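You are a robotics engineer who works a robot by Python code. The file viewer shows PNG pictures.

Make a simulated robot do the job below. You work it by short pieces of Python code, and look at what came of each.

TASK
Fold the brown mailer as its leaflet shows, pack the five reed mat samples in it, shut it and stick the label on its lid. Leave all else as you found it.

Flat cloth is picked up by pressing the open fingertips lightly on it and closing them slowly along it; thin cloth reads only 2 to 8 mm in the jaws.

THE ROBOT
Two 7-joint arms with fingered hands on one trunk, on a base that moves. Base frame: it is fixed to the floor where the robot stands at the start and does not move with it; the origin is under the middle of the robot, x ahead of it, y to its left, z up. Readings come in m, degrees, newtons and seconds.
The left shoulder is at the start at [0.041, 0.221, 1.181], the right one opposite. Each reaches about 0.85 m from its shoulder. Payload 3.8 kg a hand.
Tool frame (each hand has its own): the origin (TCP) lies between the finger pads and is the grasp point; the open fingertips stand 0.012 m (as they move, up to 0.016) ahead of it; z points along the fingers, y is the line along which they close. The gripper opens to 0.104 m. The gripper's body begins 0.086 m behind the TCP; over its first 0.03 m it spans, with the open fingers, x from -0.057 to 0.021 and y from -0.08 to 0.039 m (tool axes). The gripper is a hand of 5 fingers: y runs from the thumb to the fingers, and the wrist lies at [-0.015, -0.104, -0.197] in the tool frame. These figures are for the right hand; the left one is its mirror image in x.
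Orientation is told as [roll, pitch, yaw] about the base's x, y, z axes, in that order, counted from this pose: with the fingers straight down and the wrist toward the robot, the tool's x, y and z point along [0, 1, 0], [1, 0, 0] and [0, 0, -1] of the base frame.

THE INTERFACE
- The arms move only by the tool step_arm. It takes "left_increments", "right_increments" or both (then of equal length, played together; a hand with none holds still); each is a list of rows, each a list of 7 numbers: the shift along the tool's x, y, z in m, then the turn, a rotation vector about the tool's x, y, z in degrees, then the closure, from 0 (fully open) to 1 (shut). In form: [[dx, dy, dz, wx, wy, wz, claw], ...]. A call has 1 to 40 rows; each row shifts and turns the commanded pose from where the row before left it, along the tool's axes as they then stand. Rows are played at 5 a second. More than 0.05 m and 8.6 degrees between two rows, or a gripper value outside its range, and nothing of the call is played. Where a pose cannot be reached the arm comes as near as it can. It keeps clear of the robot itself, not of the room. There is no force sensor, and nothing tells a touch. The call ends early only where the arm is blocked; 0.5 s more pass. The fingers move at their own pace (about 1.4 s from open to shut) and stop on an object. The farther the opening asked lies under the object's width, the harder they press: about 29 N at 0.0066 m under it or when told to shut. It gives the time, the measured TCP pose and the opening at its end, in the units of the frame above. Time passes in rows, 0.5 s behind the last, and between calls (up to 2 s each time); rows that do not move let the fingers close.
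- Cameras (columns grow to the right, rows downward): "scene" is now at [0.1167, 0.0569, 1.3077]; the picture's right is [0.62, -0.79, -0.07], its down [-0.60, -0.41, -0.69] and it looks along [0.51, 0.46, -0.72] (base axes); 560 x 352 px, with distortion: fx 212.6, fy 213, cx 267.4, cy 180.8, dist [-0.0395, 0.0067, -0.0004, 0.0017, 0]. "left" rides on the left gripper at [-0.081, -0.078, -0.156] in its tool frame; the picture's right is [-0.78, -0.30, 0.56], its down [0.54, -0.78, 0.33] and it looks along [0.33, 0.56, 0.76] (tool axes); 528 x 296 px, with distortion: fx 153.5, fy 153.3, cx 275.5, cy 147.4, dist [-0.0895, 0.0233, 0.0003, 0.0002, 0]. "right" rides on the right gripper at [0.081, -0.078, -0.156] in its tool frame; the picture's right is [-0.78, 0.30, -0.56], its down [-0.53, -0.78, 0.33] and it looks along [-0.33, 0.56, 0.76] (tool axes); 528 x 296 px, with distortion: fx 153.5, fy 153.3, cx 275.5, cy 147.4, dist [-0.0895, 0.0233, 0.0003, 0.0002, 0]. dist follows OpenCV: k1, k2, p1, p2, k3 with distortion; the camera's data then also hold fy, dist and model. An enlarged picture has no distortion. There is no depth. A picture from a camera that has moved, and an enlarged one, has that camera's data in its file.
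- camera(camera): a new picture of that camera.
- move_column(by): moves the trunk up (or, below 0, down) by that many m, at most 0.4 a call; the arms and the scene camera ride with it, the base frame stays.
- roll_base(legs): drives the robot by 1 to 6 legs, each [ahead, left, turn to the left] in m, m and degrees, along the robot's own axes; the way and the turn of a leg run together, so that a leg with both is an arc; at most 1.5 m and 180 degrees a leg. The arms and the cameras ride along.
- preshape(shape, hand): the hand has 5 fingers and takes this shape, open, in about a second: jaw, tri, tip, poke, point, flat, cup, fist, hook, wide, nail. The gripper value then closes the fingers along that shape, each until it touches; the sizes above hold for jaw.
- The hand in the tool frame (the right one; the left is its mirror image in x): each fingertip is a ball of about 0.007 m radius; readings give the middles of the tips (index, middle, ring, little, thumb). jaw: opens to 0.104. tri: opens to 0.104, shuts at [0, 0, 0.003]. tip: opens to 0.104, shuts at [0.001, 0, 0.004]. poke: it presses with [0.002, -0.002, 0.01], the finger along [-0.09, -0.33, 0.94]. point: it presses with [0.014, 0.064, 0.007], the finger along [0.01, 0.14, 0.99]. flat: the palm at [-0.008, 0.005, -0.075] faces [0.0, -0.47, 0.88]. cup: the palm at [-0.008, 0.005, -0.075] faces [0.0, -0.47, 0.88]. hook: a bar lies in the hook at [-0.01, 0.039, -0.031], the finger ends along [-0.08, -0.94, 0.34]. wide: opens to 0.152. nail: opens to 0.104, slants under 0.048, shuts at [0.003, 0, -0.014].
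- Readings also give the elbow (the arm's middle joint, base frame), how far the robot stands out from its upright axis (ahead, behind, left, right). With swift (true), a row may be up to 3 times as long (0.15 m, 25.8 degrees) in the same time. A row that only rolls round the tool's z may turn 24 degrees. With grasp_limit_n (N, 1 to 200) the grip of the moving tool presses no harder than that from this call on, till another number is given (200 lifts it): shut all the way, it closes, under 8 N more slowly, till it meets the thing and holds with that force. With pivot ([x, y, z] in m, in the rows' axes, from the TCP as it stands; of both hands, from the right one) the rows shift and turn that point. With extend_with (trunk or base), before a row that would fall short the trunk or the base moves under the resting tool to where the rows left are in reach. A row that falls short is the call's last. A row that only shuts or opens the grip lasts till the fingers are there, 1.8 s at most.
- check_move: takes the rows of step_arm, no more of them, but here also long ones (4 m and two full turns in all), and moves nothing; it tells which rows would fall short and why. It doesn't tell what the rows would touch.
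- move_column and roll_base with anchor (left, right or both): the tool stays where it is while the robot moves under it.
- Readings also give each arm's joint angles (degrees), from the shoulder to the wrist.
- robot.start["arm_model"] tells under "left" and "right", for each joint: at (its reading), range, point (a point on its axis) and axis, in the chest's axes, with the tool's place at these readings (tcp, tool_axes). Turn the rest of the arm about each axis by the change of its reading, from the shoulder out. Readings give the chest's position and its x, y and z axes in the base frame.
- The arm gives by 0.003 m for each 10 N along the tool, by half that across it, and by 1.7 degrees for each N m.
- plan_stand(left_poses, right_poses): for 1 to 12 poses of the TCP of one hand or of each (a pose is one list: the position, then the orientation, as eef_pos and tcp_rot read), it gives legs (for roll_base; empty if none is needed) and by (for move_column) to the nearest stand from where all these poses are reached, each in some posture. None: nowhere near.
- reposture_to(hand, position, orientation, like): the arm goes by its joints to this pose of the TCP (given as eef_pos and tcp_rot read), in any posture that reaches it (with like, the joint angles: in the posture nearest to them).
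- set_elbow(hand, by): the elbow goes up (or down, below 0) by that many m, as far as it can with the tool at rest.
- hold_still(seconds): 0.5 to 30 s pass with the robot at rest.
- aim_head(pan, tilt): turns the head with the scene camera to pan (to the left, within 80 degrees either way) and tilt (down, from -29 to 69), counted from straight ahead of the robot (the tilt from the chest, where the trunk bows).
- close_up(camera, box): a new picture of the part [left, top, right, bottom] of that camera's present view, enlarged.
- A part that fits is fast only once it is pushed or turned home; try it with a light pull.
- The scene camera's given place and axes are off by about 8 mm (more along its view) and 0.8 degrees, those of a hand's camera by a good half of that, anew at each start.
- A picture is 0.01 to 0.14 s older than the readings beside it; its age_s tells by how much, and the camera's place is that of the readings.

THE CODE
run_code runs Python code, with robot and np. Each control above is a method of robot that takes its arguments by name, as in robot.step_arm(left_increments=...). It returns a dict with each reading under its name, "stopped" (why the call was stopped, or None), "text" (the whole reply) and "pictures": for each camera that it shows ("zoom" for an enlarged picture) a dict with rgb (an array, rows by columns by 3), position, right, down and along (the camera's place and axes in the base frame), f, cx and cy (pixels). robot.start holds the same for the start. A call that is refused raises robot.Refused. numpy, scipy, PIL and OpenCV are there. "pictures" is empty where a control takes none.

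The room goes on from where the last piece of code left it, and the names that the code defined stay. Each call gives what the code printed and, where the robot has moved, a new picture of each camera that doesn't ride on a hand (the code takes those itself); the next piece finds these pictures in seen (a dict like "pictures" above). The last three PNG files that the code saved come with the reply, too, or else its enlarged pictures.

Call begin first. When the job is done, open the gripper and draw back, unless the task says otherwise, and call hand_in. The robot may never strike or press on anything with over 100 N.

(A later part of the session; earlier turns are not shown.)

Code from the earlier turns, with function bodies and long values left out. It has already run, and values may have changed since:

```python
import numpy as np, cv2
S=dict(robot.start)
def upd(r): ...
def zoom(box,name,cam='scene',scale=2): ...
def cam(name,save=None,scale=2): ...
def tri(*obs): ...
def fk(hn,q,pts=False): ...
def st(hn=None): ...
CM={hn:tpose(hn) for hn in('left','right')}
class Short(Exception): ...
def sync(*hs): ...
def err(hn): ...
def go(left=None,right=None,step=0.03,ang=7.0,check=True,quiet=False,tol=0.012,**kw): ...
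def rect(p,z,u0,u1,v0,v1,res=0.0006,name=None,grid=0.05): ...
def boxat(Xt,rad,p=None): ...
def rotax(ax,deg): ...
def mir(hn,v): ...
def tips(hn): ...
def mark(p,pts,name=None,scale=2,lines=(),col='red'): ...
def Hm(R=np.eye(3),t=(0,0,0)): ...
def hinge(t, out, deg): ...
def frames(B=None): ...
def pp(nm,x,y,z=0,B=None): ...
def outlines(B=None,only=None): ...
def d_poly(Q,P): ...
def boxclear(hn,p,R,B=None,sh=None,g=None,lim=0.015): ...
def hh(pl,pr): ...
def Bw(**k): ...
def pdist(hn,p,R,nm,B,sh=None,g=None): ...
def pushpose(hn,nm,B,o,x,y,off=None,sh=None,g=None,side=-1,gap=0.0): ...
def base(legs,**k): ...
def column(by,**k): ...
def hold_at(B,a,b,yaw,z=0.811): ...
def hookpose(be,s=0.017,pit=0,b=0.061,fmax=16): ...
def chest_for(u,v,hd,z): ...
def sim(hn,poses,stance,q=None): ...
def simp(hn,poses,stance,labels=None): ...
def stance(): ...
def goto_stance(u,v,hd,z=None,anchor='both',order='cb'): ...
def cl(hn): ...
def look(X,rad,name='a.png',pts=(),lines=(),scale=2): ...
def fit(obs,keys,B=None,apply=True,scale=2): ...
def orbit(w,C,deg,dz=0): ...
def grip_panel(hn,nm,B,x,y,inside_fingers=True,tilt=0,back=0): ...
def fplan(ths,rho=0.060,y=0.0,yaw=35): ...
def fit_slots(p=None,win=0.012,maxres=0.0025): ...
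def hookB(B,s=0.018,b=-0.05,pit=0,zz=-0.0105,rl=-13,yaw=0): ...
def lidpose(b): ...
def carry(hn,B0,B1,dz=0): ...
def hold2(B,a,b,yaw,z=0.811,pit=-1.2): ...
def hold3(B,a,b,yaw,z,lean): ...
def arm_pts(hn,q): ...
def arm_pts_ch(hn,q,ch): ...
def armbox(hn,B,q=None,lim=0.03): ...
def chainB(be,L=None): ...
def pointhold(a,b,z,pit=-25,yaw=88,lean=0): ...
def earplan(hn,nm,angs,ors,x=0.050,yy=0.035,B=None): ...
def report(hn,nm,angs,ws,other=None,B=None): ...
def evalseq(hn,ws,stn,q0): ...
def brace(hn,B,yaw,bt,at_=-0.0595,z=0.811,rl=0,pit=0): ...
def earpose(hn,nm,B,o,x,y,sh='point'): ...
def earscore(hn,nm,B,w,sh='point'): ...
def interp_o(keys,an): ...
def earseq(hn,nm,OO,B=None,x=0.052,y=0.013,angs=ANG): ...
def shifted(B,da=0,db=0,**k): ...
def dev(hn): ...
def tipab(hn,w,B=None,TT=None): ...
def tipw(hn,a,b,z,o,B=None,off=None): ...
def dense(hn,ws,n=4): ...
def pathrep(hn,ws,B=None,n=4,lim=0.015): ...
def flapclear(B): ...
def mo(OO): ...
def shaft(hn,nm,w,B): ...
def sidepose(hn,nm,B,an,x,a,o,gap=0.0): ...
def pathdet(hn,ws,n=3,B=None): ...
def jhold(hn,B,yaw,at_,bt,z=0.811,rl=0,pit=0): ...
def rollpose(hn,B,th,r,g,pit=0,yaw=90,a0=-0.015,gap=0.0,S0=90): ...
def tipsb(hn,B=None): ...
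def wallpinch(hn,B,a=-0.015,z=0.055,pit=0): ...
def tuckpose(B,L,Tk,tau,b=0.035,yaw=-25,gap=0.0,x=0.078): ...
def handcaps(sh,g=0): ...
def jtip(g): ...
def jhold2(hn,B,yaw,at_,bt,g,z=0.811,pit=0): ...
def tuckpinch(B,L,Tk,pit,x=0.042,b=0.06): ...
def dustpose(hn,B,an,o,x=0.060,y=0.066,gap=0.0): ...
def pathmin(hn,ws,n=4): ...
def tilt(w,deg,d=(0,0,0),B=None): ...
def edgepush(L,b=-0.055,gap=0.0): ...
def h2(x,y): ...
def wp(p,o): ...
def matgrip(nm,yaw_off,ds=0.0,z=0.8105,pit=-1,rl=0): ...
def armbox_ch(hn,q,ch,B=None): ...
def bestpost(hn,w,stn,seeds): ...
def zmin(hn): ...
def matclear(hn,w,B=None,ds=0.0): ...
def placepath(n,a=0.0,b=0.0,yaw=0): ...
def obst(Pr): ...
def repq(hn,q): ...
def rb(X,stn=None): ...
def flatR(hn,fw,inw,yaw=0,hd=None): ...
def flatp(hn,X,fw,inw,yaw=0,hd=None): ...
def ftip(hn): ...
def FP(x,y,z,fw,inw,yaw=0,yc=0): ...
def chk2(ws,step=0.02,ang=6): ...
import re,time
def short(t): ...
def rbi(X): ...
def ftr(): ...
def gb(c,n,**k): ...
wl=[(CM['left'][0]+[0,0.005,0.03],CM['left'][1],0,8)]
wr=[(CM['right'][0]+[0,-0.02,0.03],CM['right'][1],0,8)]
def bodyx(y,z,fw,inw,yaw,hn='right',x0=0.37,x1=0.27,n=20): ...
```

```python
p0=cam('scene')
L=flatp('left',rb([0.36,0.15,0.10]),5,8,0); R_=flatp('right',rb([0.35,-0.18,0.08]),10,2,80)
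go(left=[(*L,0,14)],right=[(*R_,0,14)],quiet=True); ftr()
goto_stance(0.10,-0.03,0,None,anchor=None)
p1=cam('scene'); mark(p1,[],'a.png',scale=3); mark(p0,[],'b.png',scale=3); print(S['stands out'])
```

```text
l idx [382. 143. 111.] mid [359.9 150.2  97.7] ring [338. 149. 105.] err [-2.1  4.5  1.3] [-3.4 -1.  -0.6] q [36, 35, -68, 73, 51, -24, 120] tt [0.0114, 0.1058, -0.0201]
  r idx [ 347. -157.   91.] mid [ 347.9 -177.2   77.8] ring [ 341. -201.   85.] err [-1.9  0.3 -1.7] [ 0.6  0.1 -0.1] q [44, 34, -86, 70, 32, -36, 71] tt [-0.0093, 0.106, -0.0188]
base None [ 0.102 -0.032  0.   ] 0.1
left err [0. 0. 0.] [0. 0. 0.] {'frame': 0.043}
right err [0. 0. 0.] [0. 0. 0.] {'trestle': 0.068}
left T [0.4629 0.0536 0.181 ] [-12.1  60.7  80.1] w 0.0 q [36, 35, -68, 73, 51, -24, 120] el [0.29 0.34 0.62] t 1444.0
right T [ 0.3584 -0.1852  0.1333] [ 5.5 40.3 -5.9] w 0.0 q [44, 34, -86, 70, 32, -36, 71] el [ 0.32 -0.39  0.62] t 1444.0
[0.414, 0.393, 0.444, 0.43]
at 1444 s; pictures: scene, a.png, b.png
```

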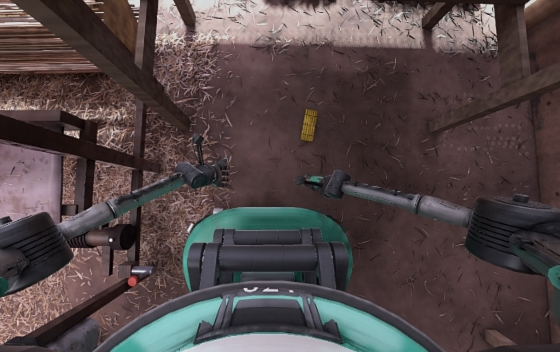

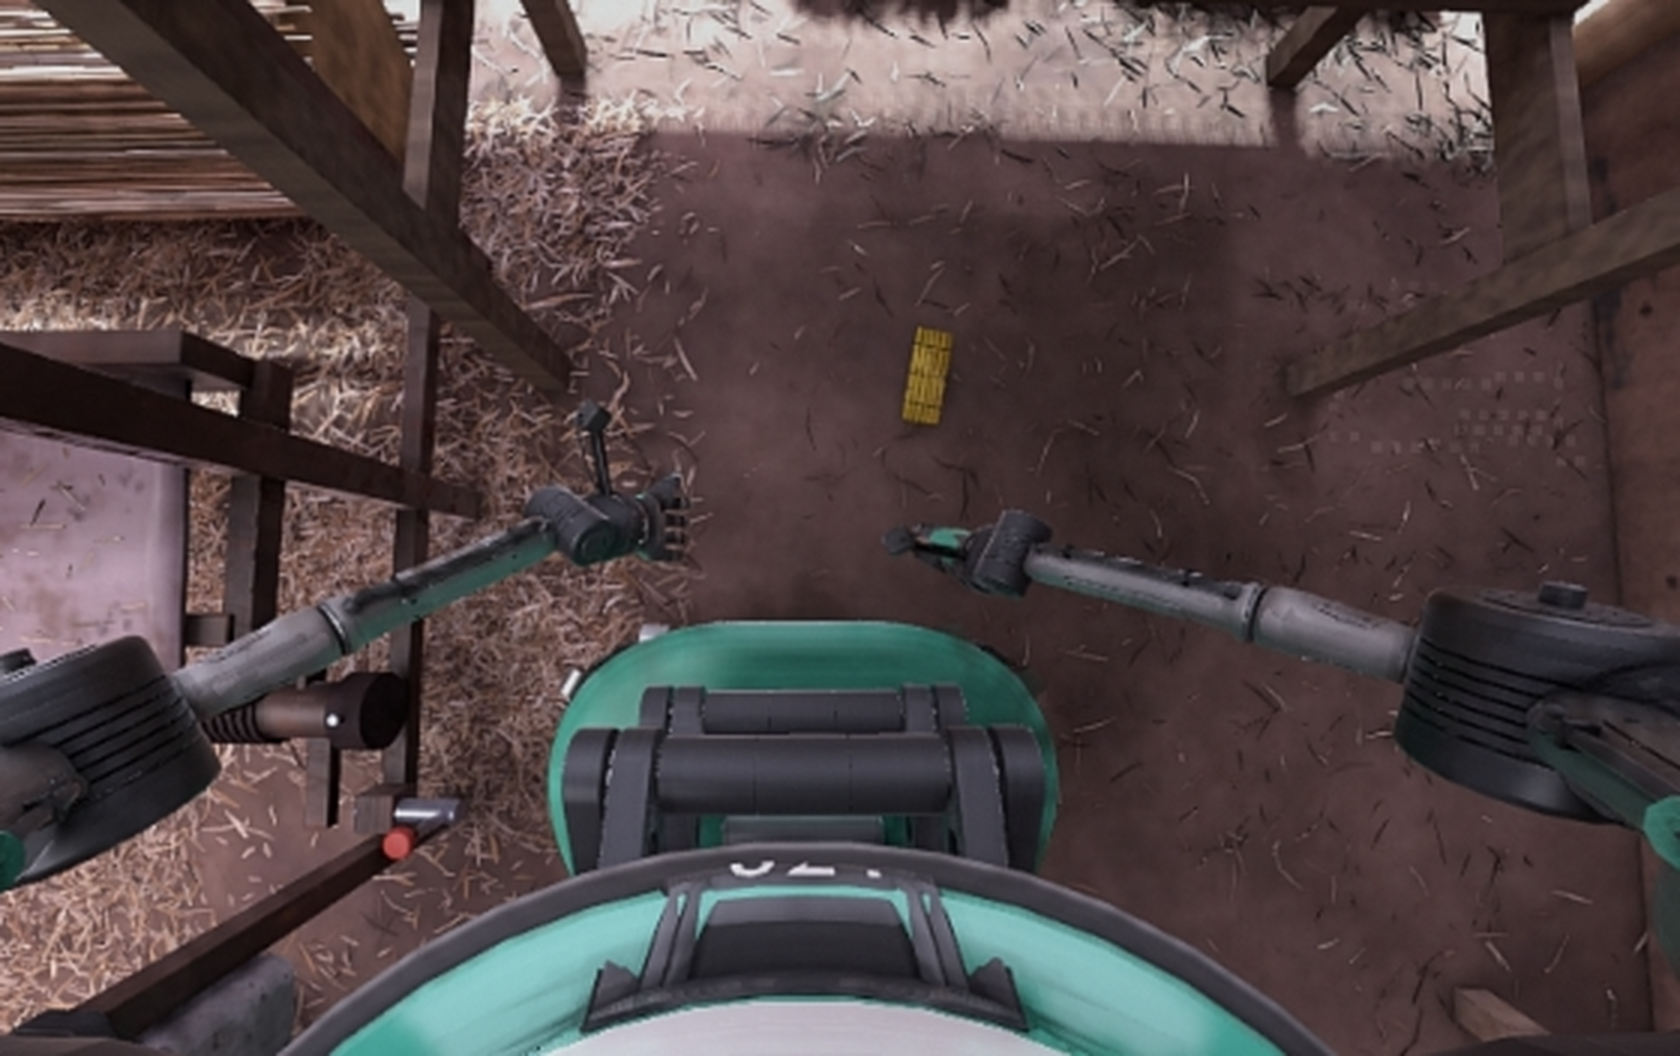

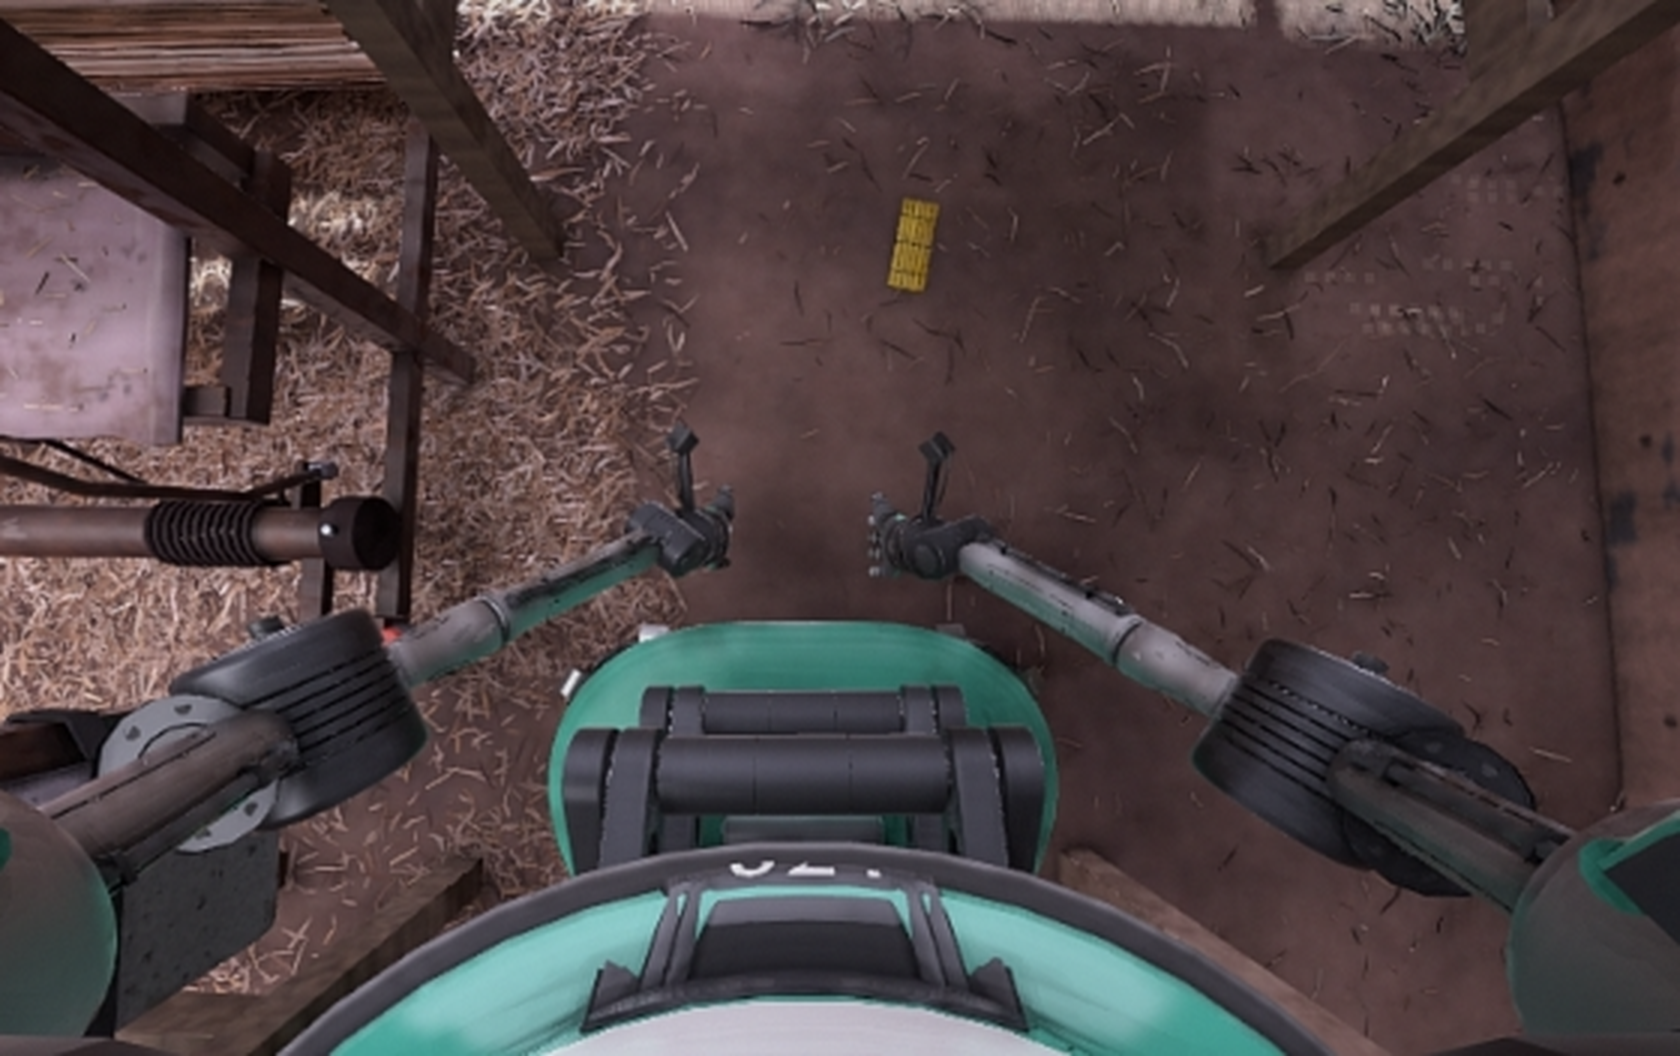

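```python
for nm,a,b in[('cap',(378,533),(381,710)),('rail',(400,400),(411,560)),('legfoot',(560,255),(566,388))]:
    print(nm,tri((p0,np.array(a)/3),(p1,np.array(b)/3)))
for hn in('left','right'):
    r=upd(robot.set_elbow(hand=hn,by=-0.06))
sync(); ftr(); st(); print(S['stands out'])
u,v,y=0.688,-0.218,-10
def matbox(u,v,y,z=0.009,l=0.143,w=0.055):
    R=rotax([0,0,1],y); return [np.array([u,v,z])+R@[a*l/2,b*w/2,0] for a,b in[(1,1),(1,-1),(-1,-1),(-1,1),(1,1)]]
pz=look([u,v,0.009],0.12,'a.png',lines=[matbox(u,v,y)])
```

```text
cap (array([0.0282, 0.5082, 0.2016]), [0.0017129648349067212, 0.0017129648349065527])
rail (array([0.184 , 0.5883, 0.1499]), [0.0034965781916811694, 0.0034965781916811997])
legfoot (array([0.4796, 0.559 , 0.0273]), [9.239073390687291e-05, 9.239073390694839e-05])
  l idx [380. 145. 111.] mid [357.9 153.8  97.1] ring [336. 153. 104.] err [0. 0. 0.] [0. 0. 0.] q [17, 20, -30, 73, 43, -39, 94] tt [0.0114, 0.1058, -0.0201]
  r idx [ 346. -155.   93.] mid [ 347.1 -174.7   79.3] ring [ 340. -198.   87.] err [0. 0. 0.] [0. 0. 0.] q [18, 22, -38, 71, 19, -47, 39] tt [-0.0093, 0.106, -0.0188]
left T [0.4629 0.0535 0.1808] [-12.1  60.6  80.2] w 0.0 q [17, 20, -30, 73, 43, -39, 94] el [0.21 0.28 0.59] t 1447.0
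right T [ 0.3583 -0.1857  0.1345] [ 5.8 40.4 -6. ] w 0.0 q [18, 22, -38, 71, 19, -47, 39] el [ 0.22 -0.34  0.59] t 1447.0
[0.415, 0.393, 0.383, 0.392]
at 1447 s; pictures: scene, a.png
```

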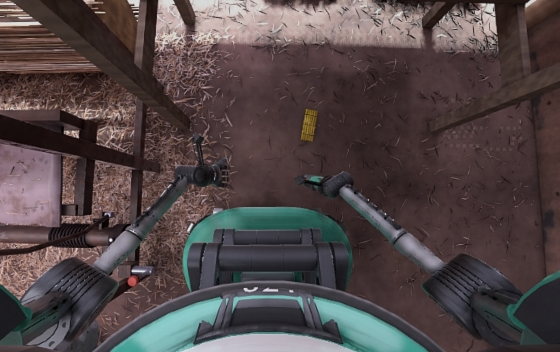

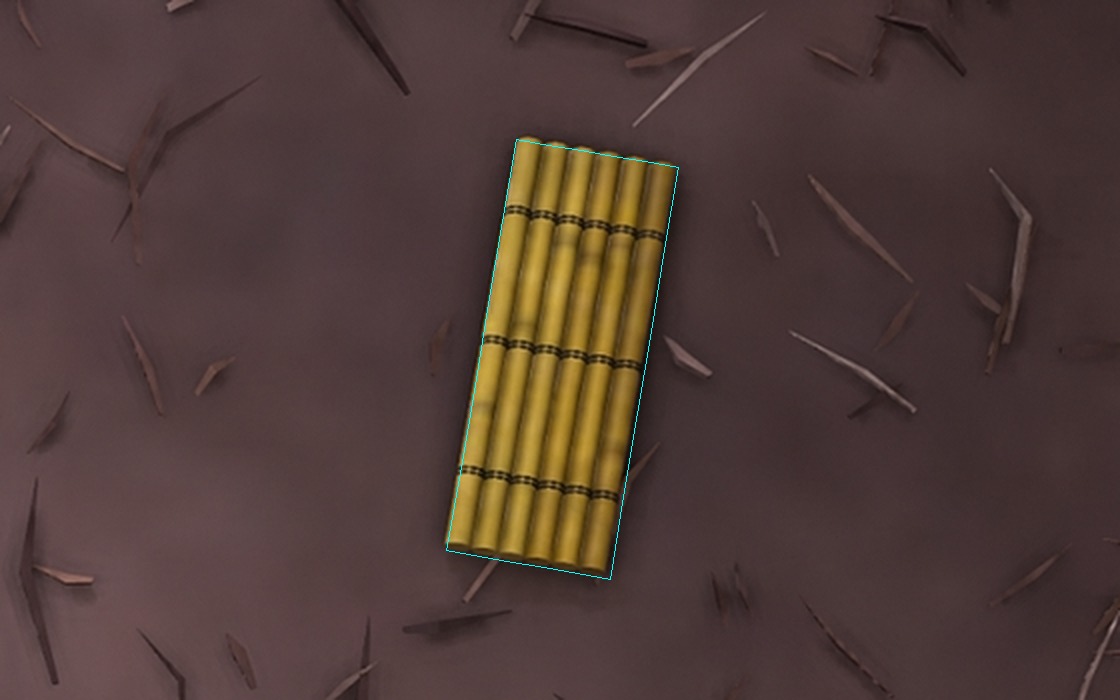

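```python
upd(robot.aim_head(pan=0,tilt=35))
goto_stance(0.29,-0.03,0,None,anchor=None); ftr()
p=cam('scene'); mark(p,[tips('right')[1]],'a.png',lines=[matbox(0.688,-0.218,-10)])
pr=cam('right'); mark(pr,[tips('right')[1]],'b.png',lines=[matbox(0.688,-0.218,-10)])
```

```text
base None [ 0.29  -0.029  0.   ] 0.4
left err [0. 0. 0.] [0. 0. 0.] {'legs': -0.01}
right err [0. 0. 0.] [0. 0. 0.] {}
left T [0.6513 0.0572 0.1805] [-11.9  60.6  80.3] w 0.0 q [17, 20, -30, 73, 43, -39, 94] el [0.4  0.28 0.6 ] t 1450.2
right T [ 0.5478 -0.183   0.1328] [ 5.6 40.4 -5.9] w 0.0 q [18, 22, -39, 71, 19, -47, 39] el [ 0.41 -0.34  0.59] t 1450.2
  l idx [381. 147. 111.] mid [359.  152.3  96.8] ring [337. 151. 104.] err [0. 0. 0.] [0. 0. 0.] q [17, 20, -30, 73, 43, -39, 94] tt [0.0114, 0.1058, -0.0201]
  r idx [ 347. -157.   91.] mid [ 347.7 -177.    77.7] ring [ 341. -201.   85.] err [0. 0. 0.] [0. 0. 0.] q [18, 22, -39, 71, 19, -47, 39] tt [-0.0093, 0.106, -0.0188]
at 1450 s; pictures: scene, a.png, b.png
```

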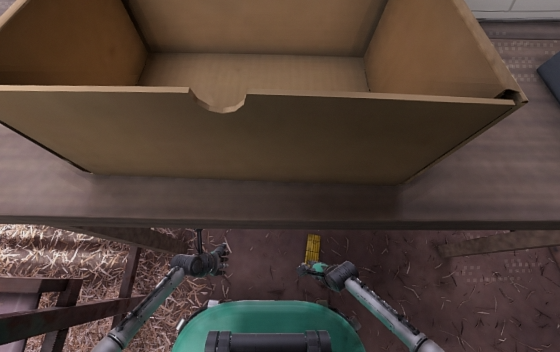

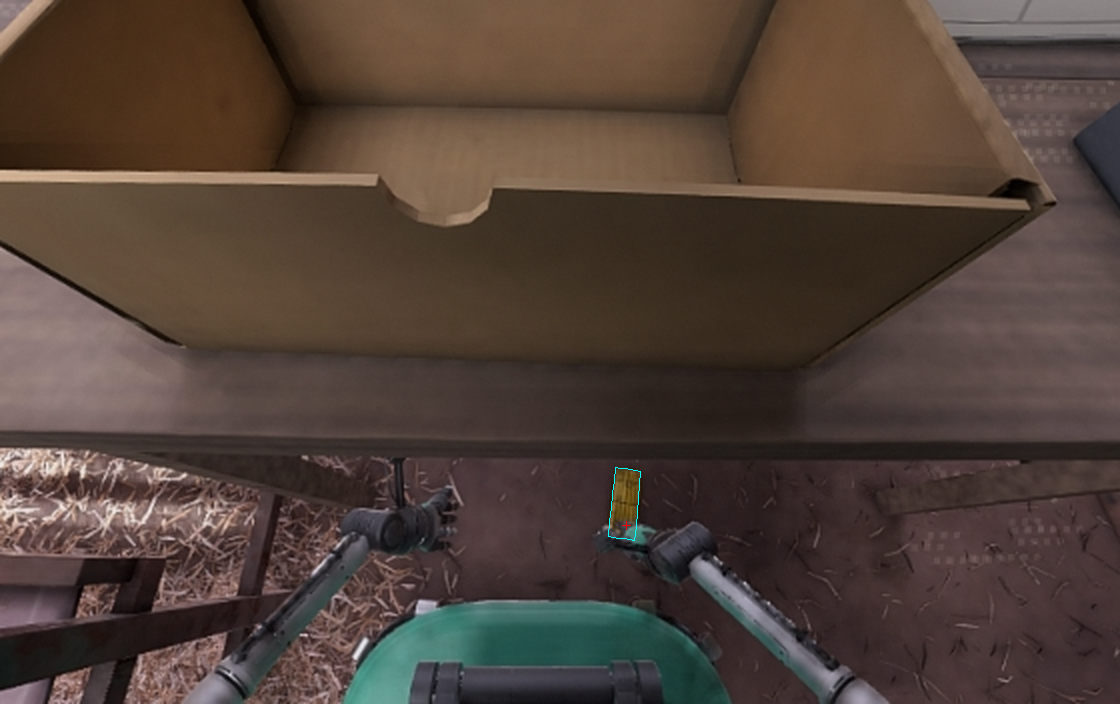

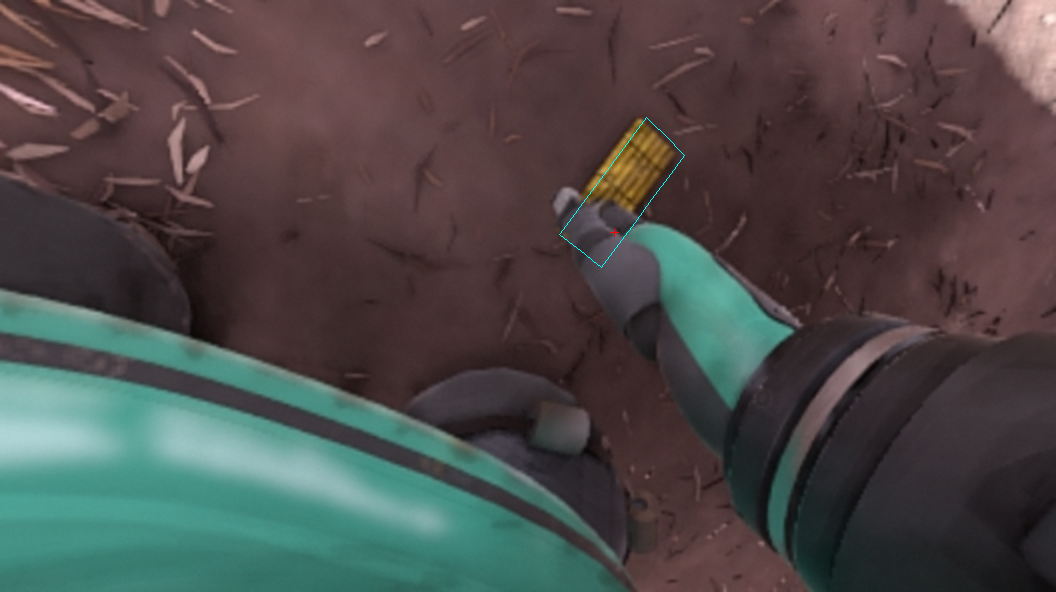

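```python
def fr(hn='right'):
    t=tips(hn)[1]; e,a=err(hn)
    print(' ',hn[0],'mid',(t*1000).round(1),'err',(e*1000).round(1),a.round(1),'q',np.round(S[hn+'_joint angles']).astype(int).tolist(),'tt',S[hn+'_fingertips'][1],'chest z',S['chest position'][2])
w=flatp('right',[0.645,-0.210,0.026],13,2,80); go(right=[(*w,0,6)],quiet=True); fr()
for z in(0.020,0.018,0.016,0.014):
    w=flatp('right',[0.645,-0.210,z],13,2,80); go(right=[(*w,0,2)],quiet=True); fr()
```

```text
r mid [ 644.7 -208.7   26.2] err [-0.3 -0.9  0.3] [-0.1  0.   0.2] q [25, 14, -40, 47, 18, -32, 35] tt [-0.0093, 0.106, -0.0188] chest z 0.8896
  r mid [ 645.6 -209.4   21.8] err [ 0.6 -1.4  1.9] [-0.1  0.   0.1] q [26, 13, -40, 44, 19, -31, 34] tt [-0.0093, 0.106, -0.0188] chest z 0.8896
  r mid [ 645.5 -209.3   19.7] err [ 0.5 -1.2  1.7] [-0.1 -0.1 -0.1] q [27, 12, -40, 43, 19, -30, 34] tt [-0.0093, 0.106, -0.0188] chest z 0.8896
  r mid [ 644.3 -208.9   17.1] err [-0.7 -0.7  1.1] [-0.1 -0.1 -0.1] q [27, 12, -40, 42, 20, -30, 34] tt [-0.0093, 0.106, -0.0188] chest z 0.8896
  r mid [ 641.5 -208.9   15.4] err [-0.7 -0.9  1.7] [-0.  -0.2 -0. ] q [28, 12, -40, 41, 20, -29, 33] tt [-0.0098, 0.1039, -0.0167] chest z 0.8897
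at 1455 s; pictures: scene
```

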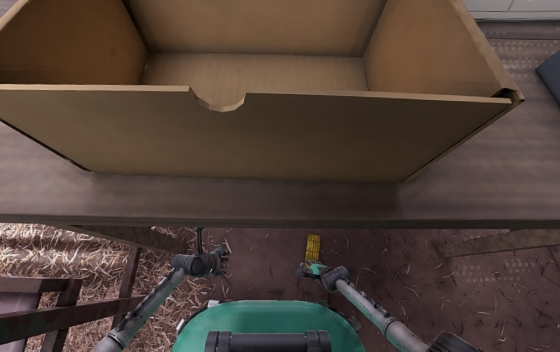

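```python
w=flatp('right',[0.615,-0.208,0.013],13,2,80); go(right=[(*w,0,8)],quiet=True); fr()
pz=look([0.67,-0.218,0.009],0.14,'a.png',pts=[tips('right')[1]],lines=[matbox(0.688,-0.218,-10)])
```

```text
Traceback (most recent call last):
  File "code265", line 1, in <module>
    w=flatp('right',[0.615,-0.208,0.013],13,2,80); go(right=[(*w,0,8)],quiet=True); fr()
                                                   ~~^^^^^^^^^^^^^^^^^^^^^^^^^^^^^
  File "code12", line 24, in go
    raise Short('CHECK (chunk %d): '%i+t)
Short: CHECK (chunk 0): right hand would fall short: row 7, 8 (row 7: the arm would meet the robot's body; short by 0.004 m and 0.0 degrees; no clear posture reaches the last pose from here; with extend_with the robot looks for a place from which the rows are in reach)
right fingertips at the last pose, as now bent (base frame): [[0.637, 0.08, 0.027], [0.644, 0.06, 0.014], [0.649, 0.037, 0.021], [0.645, 0.012, 0.042], [0.613, 0.099, 0.07]]
at 1455 s; pictures: scene
```

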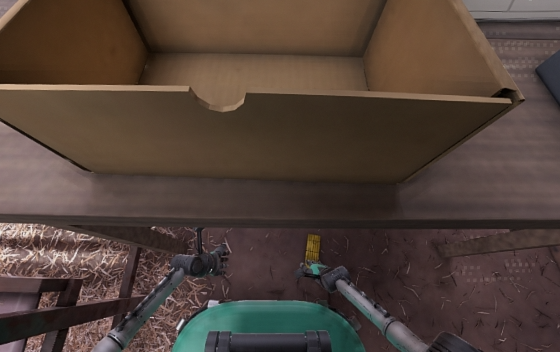

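```python
cm=dict(CM)
r=base([[-0.05,0,0]]); fr()
pz=look([0.66,-0.218,0.009],0.16,'a.png',pts=[tips('right')[1]],lines=[matbox(0.688,-0.218,-10)])
```

```text
base None [ 0.245 -0.03   0.   ] 0.1
  r mid [ 595.2 -210.8   14. ] err [0. 0. 0.] [0. 0. 0.] q [28, 11, -40, 40, 20, -29, 33] tt [-0.0114, 0.107, -0.0184] chest z 0.8904
at 1457 s; pictures: scene, a.png
```

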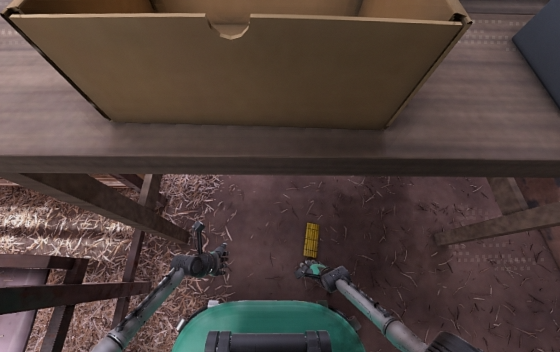

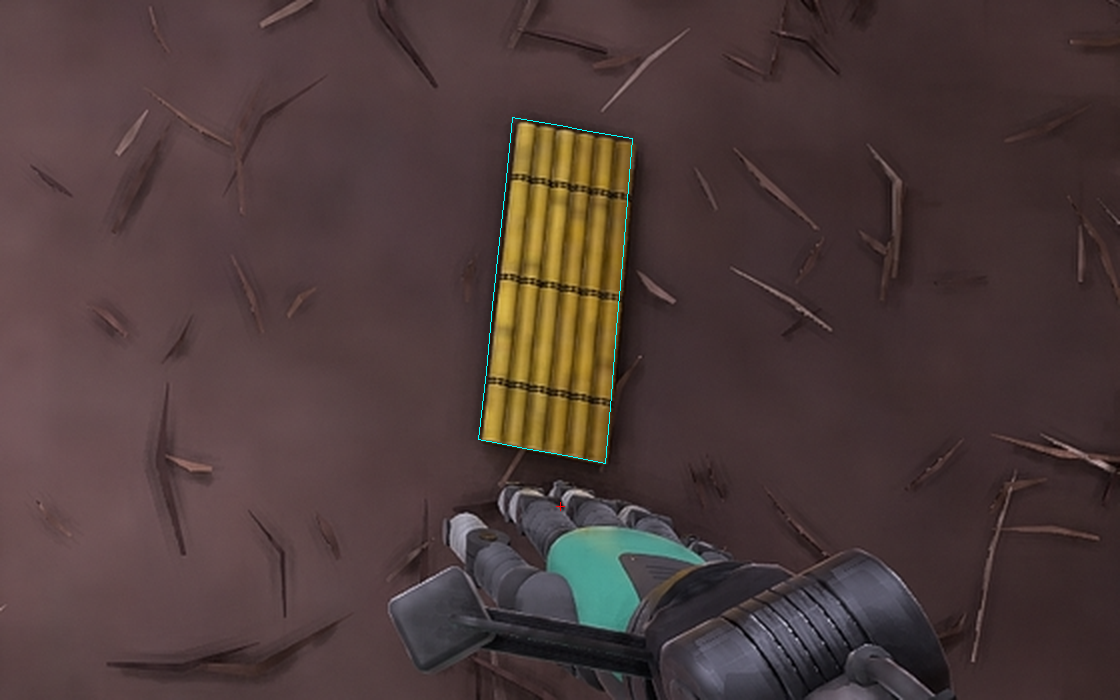

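```python
def fm(X,n,fw=13,inw=2,yaw=80,hn='right'):
    w=flatp(hn,X,fw,inw,yaw); go(**{hn:[(*w,0,n)]},quiet=True); fr(hn)
fm([0.60,-0.21,0.028],3); fm([0.642,-0.210,0.026],5); fm([0.642,-0.210,0.017],3)
for z in(0.014,0.012,0.0105): fm([0.642,-0.210,z],2)
fm([0.628,-0.209,0.0105],6)
pz=look([0.66,-0.218,0.009],0.16,'a.png',pts=[tips('right')[1]],lines=[matbox(0.688,-0.218,-10)])
```

```text
r mid [ 600.9 -209.8   27. ] err [0.7 0.4 0. ] [-0.2 -0.1 -0. ] q [25, 14, -39, 48, 18, -33, 36] tt [-0.0114, 0.107, -0.0184] chest z 0.8905
  r mid [ 642.4 -210.8   22.8] err [ 0.2 -0.6 -2.2] [-0.2 -0.1 -0. ] q [33, 10, -39, 39, 23, -32, 30] tt [-0.0114, 0.107, -0.0184] chest z 0.8905
  r mid [ 640.5 -210.1   15.3] err [-1.7  0.1 -0.7] [-0.2 -0.1 -0. ] q [36, 8, -39, 31, 25, -29, 27] tt [-0.0114, 0.107, -0.0184] chest z 0.8905
  r mid [ 644.3 -211.5   15.4] err [-0.2 -0.6 -0.2] [-0.2 -0.6 -0.2] q [36, 7, -39, 28, 25, -27, 26] tt [-0.0112, 0.1075, -0.021] chest z 0.8906
  r mid [ 645.1 -212.3   16.3] err [ 1.3 -1.  -0.2] [-0.5 -2.  -0.4] q [37, 6, -39, 27, 24, -25, 28] tt [-0.0114, 0.1058, -0.0204] chest z 0.8897
  r mid [ 647.2 -210.8   13.2] err [ 4.3  0.1 -3.6] [-0.7 -4.2 -0.5] q [37, 6, -40, 25, 22, -22, 30] tt [-0.0113, 0.1047, -0.0171] chest z 0.8911
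  r mid [ 638.3 -207.    14.2] err [ 3.5  1.  -0.4] [ 0.1 -1.   0.1] q [35, 7, -39, 29, 24, -26, 27] tt [-0.0095, 0.1093, -0.0245] chest z 0.8886
at 1466 s; pictures: scene, a.png
```

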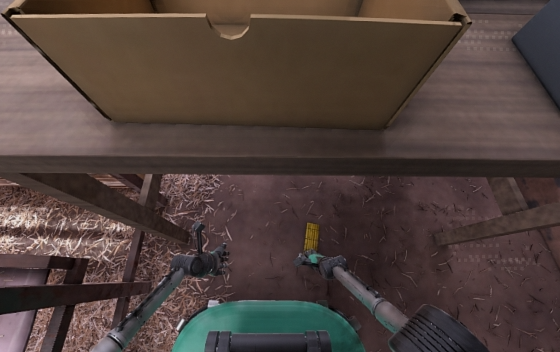

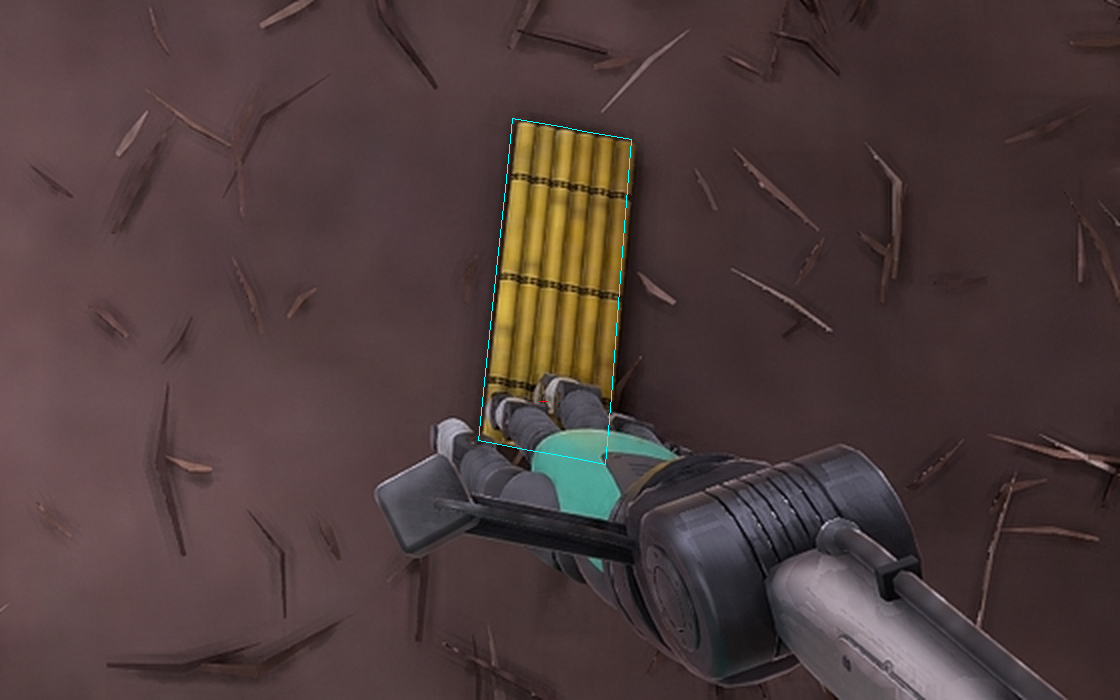

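```python
fm([0.622,-0.209,0.035],5)
from scipy.optimize import minimize
YM=[0.686,-0.218,-10.]
def findmat(name='a.png',z=0.006,rad=0.15,show=True):
    global YM
    p=zoom(boxat([YM[0],YM[1],z],rad),None); res=0.001
    im=np.array(rect(p,z,YM[0]-rad,YM[0]+rad,YM[1]-rad,YM[1]+rad,res=res,grid=None)).astype(float)
    r,g,b=im[...,0],im[...,1],im[...,2]
    yel=(r-b>35)&(g-b>25)&(r>g); floor=(r>g+5)&(abs(g-b)<9)&(r>35)&(r<150)
    n=im.shape[0]; U,V=np.meshgrid(YM[0]+rad-res*np.arange(im.shape[0]),YM[1]+rad-res*np.arange(im.shape[1]),indexing='ij')
    wgt=yel*1.0-floor*1.0
    ys=np.c_[U[yel],V[yel]]; c=ys.mean(0); ev,evec=np.linalg.eigh(np.cov(ys.T)); a0=np.degrees(np.arctan2(evec[1,1],evec[0,1]))
    def cost(x):
        ca,sa=np.cos(np.radians(x[2]*1000)),np.sin(np.radians(x[2]*1000)); A=(U-x[0])*ca+(V-x[1])*sa; B=-(U-x[0])*sa+(V-x[1])*ca
        return -(wgt/(1+np.exp(np.clip((abs(A)-0.0715)/0.001,-30,30)))/(1+np.exp(np.clip((abs(B)-0.0275)/0.001,-30,30)))).sum()
    o=min((minimize(cost,[c[0],c[1],a/1000],method='Nelder-Mead',options=dict(xatol=1e-4,fatol=1,initial_simplex=np.array([c[0],c[1],a/1000])+np.vstack([np.zeros(3),0.01*np.eye(3)]))) for a in(a0,YM[2])),key=lambda o:o.fun)
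    a=o.x[2]*1000; a=(a-YM[2]+90)%180-90+YM[2]; YM=[float(o.x[0]),float(o.x[1]),float(a)]
    print('mat',np.round(YM,4),'score',round(-o.fun),'yel',yel.sum())
    if show: mark(p,[tips('right')[1],tips('left')[1]],name,lines=[matbox(*YM,z=z)])
findmat()
def mp(a,b,z=0.): return np.array([YM[0],YM[1],z])+rotax([0,0,1],YM[2])@[a,b,0]
print(mp(0.035,-0.043))
goto_stance(0.325,-0.055,0,None,anchor=None); print(rbi(mp(0.035,-0.043)))
```

```text
r mid [ 621.7 -209.1   34.7] err [-0.1 -0.8  0.1] [ 0.1 -0.  -0. ] q [27, 14, -38, 48, 20, -36, 33] tt [-0.0108, 0.1061, -0.0187] chest z 0.8885
mat [  0.6883  -0.2199 -10.5559] score 6362 yel 6857
[ 0.7148 -0.2686  0.    ]
base None [ 0.324 -0.056  0.   ] 0.1
left err [0. 0. 0.] [0. 0. 0.] {'legs': -0.03}
right err [0. 0. 0.] [0. 0. 0.] {}
left T [0.6822 0.0318 0.1814] [-12.2  60.7  80. ] w 0.0 q [17, 20, -30, 73, 43, -39, 94] el [0.43 0.25 0.59] t 1468.5
right T [ 0.6079 -0.2103  0.0851] [ 5.4 37.2 -6.5] w 0.0 q [27, 14, -38, 48, 20, -36, 33] el [ 0.48 -0.33  0.58] t 1468.5
[ 0.3909 -0.2134  0.    ]
at 1468 s; pictures: scene, a.png
```

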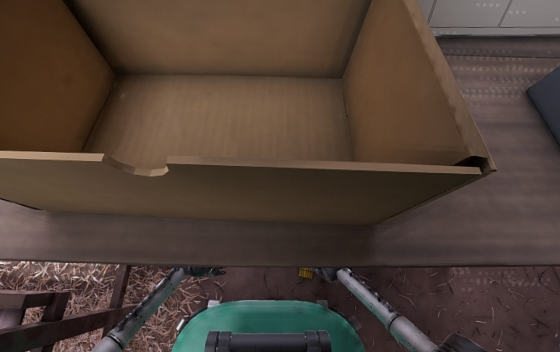

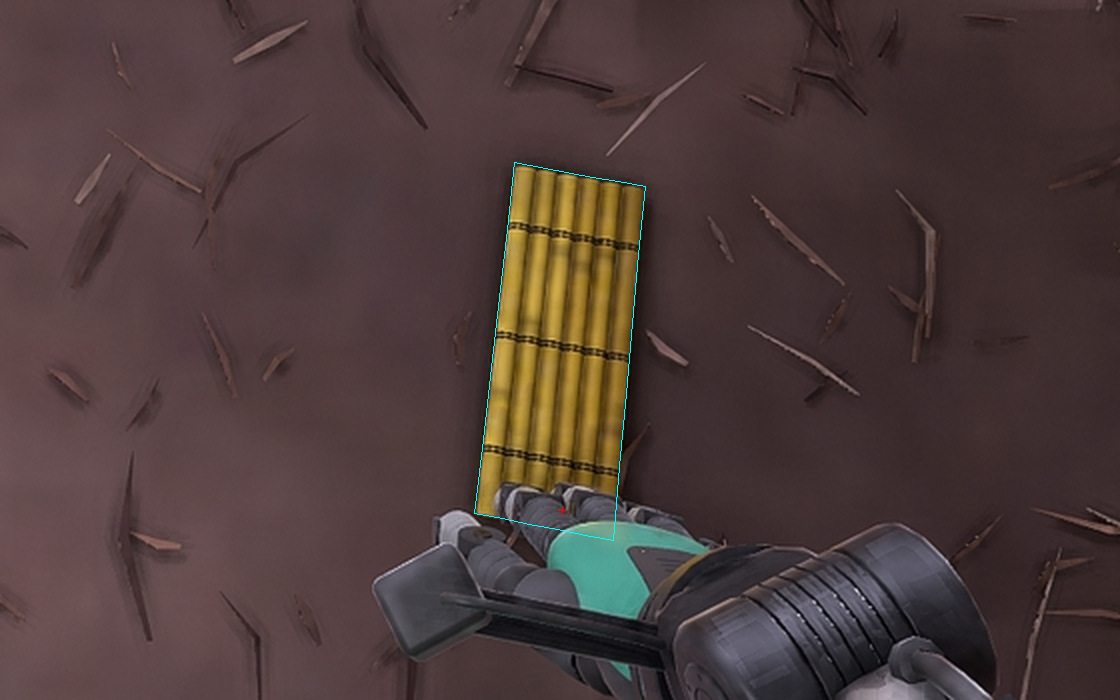

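```python
P0=mp(0.035,-0.047)
fm(P0+[0,0,0.03],6,fw=15); fm(P0+[0,0,0.016],4,fw=15); fm(P0+[0,0,0.0115],3,fw=15)
fm(P0+[0.001,0.03,0.0115],5,fw=15,inw=3); fm(P0+[-0.012,0.062,0.0115],6,fw=14,inw=5)
pl=cam('left'); mark(pl,[tips('right')[1]],'a.png',lines=[matbox(*YM)])
pr=cam('right'); mark(pr,[tips('right')[1]],'b.png',lines=[matbox(*YM)])
```

```text
r mid [ 714.2 -272.3   29.8] err [ 0.5 -0.6  0.4] [0.2 0.1 0. ] q [29, 16, -37, 44, 27, -30, 26] tt [-0.0108, 0.1061, -0.0187] chest z 0.8908
  r mid [ 713.8 -271.    15.3] err [ 0.   0.6 -0.1] [0.2 0.1 0.1] q [33, 12, -38, 33, 30, -26, 21] tt [-0.0108, 0.1061, -0.0187] chest z 0.8908
  r mid [ 713.8 -272.7   11.7] err [ 0.1 -1.   0.8] [0.2 0.1 0. ] q [35, 11, -38, 29, 33, -24, 18] tt [-0.0108, 0.1061, -0.0187] chest z 0.8908
  r mid [ 717.  -240.5   11. ] err [ 1.3  1.8 -0.3] [-0.1  0.2 -0. ] q [35, 8, -38, 28, 28, -24, 23] tt [-0.0108, 0.1067, -0.0198] chest z 0.8908
  r mid [ 704.1 -209.5   10.7] err [ 1.3  0.4 -0.5] [-0.   0.2  0.1] q [34, 6, -38, 30, 28, -25, 23] tt [-0.0108, 0.1067, -0.0198] chest z 0.8908
at 1476 s; pictures: scene, a.png, b.png
```

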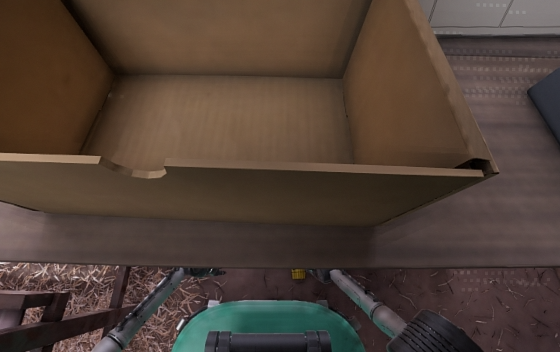

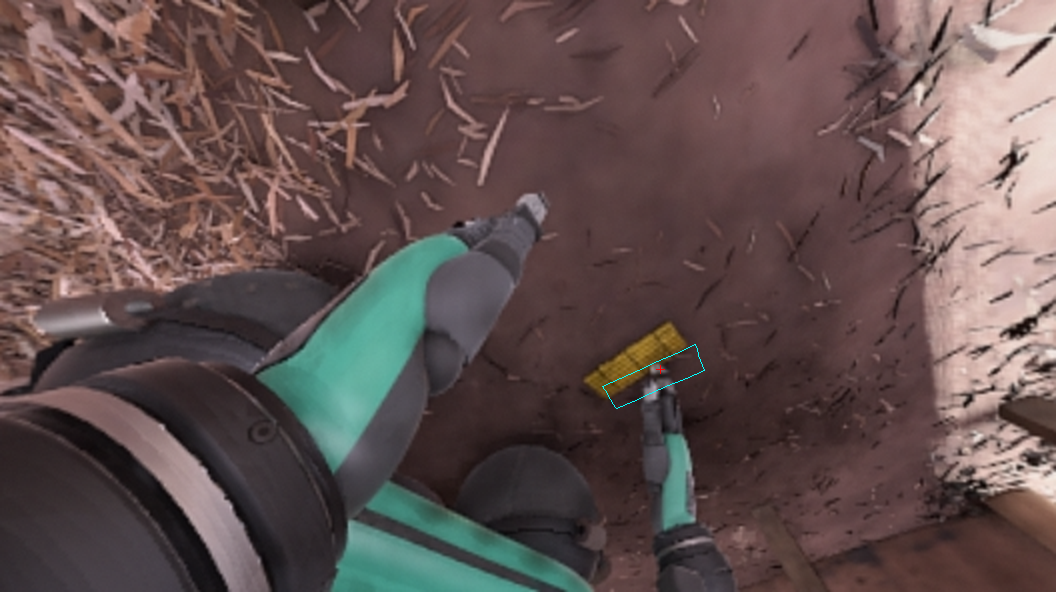

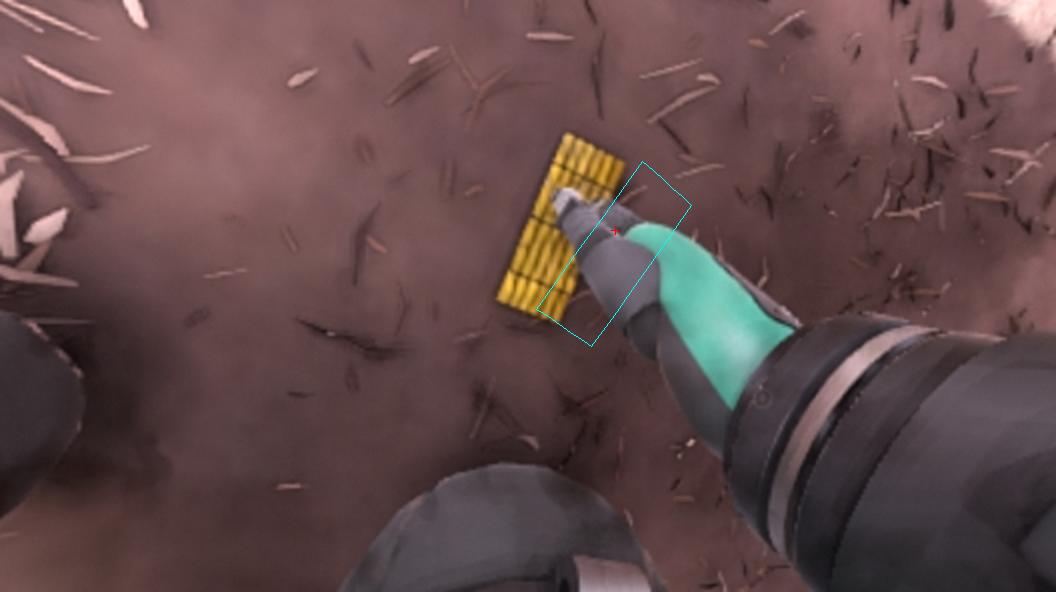

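```python
def findmat(name='a.png',z=0.006,rad=0.15,show=True,camn='scene'):
    global YM
    p=zoom(boxat([YM[0],YM[1],z],rad),None) if camn=='scene' else cam(camn); res=0.001
    im=np.array(rect(p,z,YM[0]-rad,YM[0]+rad,YM[1]-rad,YM[1]+rad,res=res,grid=None)).astype(float)
    r,g,b=im[...,0],im[...,1],im[...,2]
    yel=(r-b>35)&(g-b>25)&(r>g); floor=(r>g+10)&(abs(g-b)<9)&(r>35)&(r<200)
    U,V=np.meshgrid(YM[0]+rad-res*np.arange(im.shape[0]),YM[1]+rad-res*np.arange(im.shape[1]),indexing='ij')
    wgt=yel*1.0-floor*1.0
    ys=np.c_[U[yel],V[yel]]; c=ys.mean(0); ev,evec=np.linalg.eigh(np.cov(ys.T)); a0=np.degrees(np.arctan2(evec[1,1],evec[0,1]))
    def cost(x):
        ca,sa=np.cos(np.radians(x[2]*1000)),np.sin(np.radians(x[2]*1000)); A=(U-x[0])*ca+(V-x[1])*sa; B=-(U-x[0])*sa+(V-x[1])*ca
        return -(wgt/(1+np.exp(np.clip((abs(A)-0.0715)/0.001,-30,30)))/(1+np.exp(np.clip((abs(B)-0.0275)/0.001,-30,30)))).sum()
    o=min((minimize(cost,[c[0],c[1],a/1000],method='Nelder-Mead',options=dict(xatol=1e-4,fatol=1,initial_simplex=np.array([c[0],c[1],a/1000])+np.vstack([np.zeros(3),0.01*np.eye(3)]))) for a in(a0,YM[2])),key=lambda o:o.fun)
    a=o.x[2]*1000; a=(a-YM[2]+90)%180-90+YM[2]; YM=[float(o.x[0]),float(o.x[1]),float(a)]
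    print('mat',camn,np.round(YM,4),'score',round(-o.fun),'yel',yel.sum())
    if show: mark(p,[tips('right')[1],tips('left')[1]],name,lines=[matbox(*YM,z=z)])
def inmat(X): return (np.array(X)-[YM[0],YM[1],0])@rotax([0,0,1],YM[2])
findmat(camn='left',show=False); print(inmat(tips('right')[1])); findmat(camn='right',show=False); print(inmat(tips('right')[1]))
fm([0.724,-0.217,0.0115],5,fw=16,inw=5)
r=base([[0,0.055,0]]); fr()
findmat(camn='right'); print(inmat(tips('right')[1]))
```

```text
mat left [ 0.6816 -0.1751  2.3248] score 7675 yel 8307
[ 0.0211 -0.0353  0.0107]
mat right [ 0.6864 -0.1712  2.6741] score 5225 yel 5924
[ 0.0159 -0.0391  0.0107]
  r mid [ 726.5 -216.    11.4] err [1.9 0.4 0.3] [0.1 0.3 0.1] q [38, 4, -37, 22, 34, -21, 16] tt [-0.0108, 0.1067, -0.0198] chest z 0.8908
base None [0.321 0.001 0.   ] 0.2
  r mid [ 725.6 -161.1   11.2] err [0. 0. 0.] [0. 0. 0.] q [38, 4, -37, 22, 34, -21, 16] tt [-0.0108, 0.1067, -0.0198] chest z 0.8887
mat right [ 0.681  -0.1357 19.3332] score 5003 yel 5654
[ 0.0337 -0.0388  0.0112]
at 1482 s; pictures: scene, a.png
```

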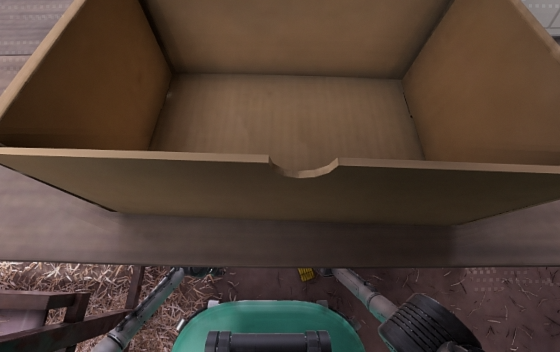

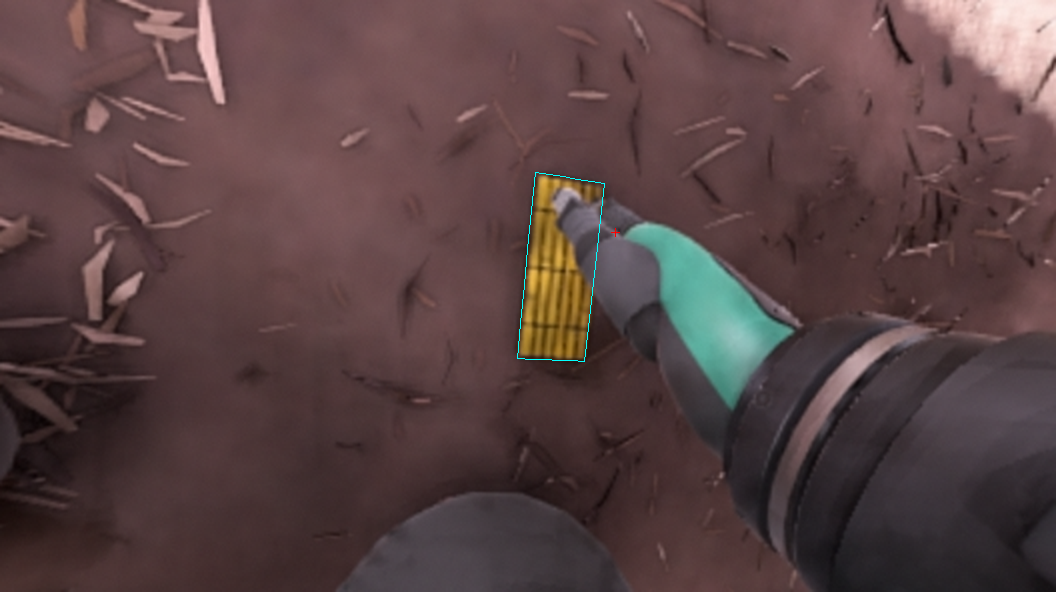

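```python
fm([0.712,-0.122,0.0115],7,fw=15,inw=7)
findmat(camn='right',show=False); print(inmat(tips('right')[1]))
r=base([[-0.035,0.025,0]]); fr()
findmat(camn='right'); print(inmat(tips('right')[1]))
```

```text
r mid [ 711.8 -122.    12.3] err [-1.3 -0.7  0.1] [ 0.1 -0.3  0.2] q [37, 2, -38, 23, 31, -21, 19] tt [-0.0108, 0.1067, -0.0198] chest z 0.8887
mat right [ 0.6659 -0.109  34.4376] score 4493 yel 5192
[ 0.0305 -0.0367  0.0123]
base None [0.287 0.028 0.   ] -0.1
  r mid [677.2 -97.9  11.8] err [0. 0. 0.] [0. 0. 0.] q [37, 2, -38, 23, 31, -21, 19] tt [-0.0108, 0.1067, -0.0198] chest z 0.8907
mat right [ 0.6405 -0.0877 46.4691] score 3833 yel 4466
[ 0.0178 -0.0337  0.0118]
at 1485 s; pictures: scene, a.png
```

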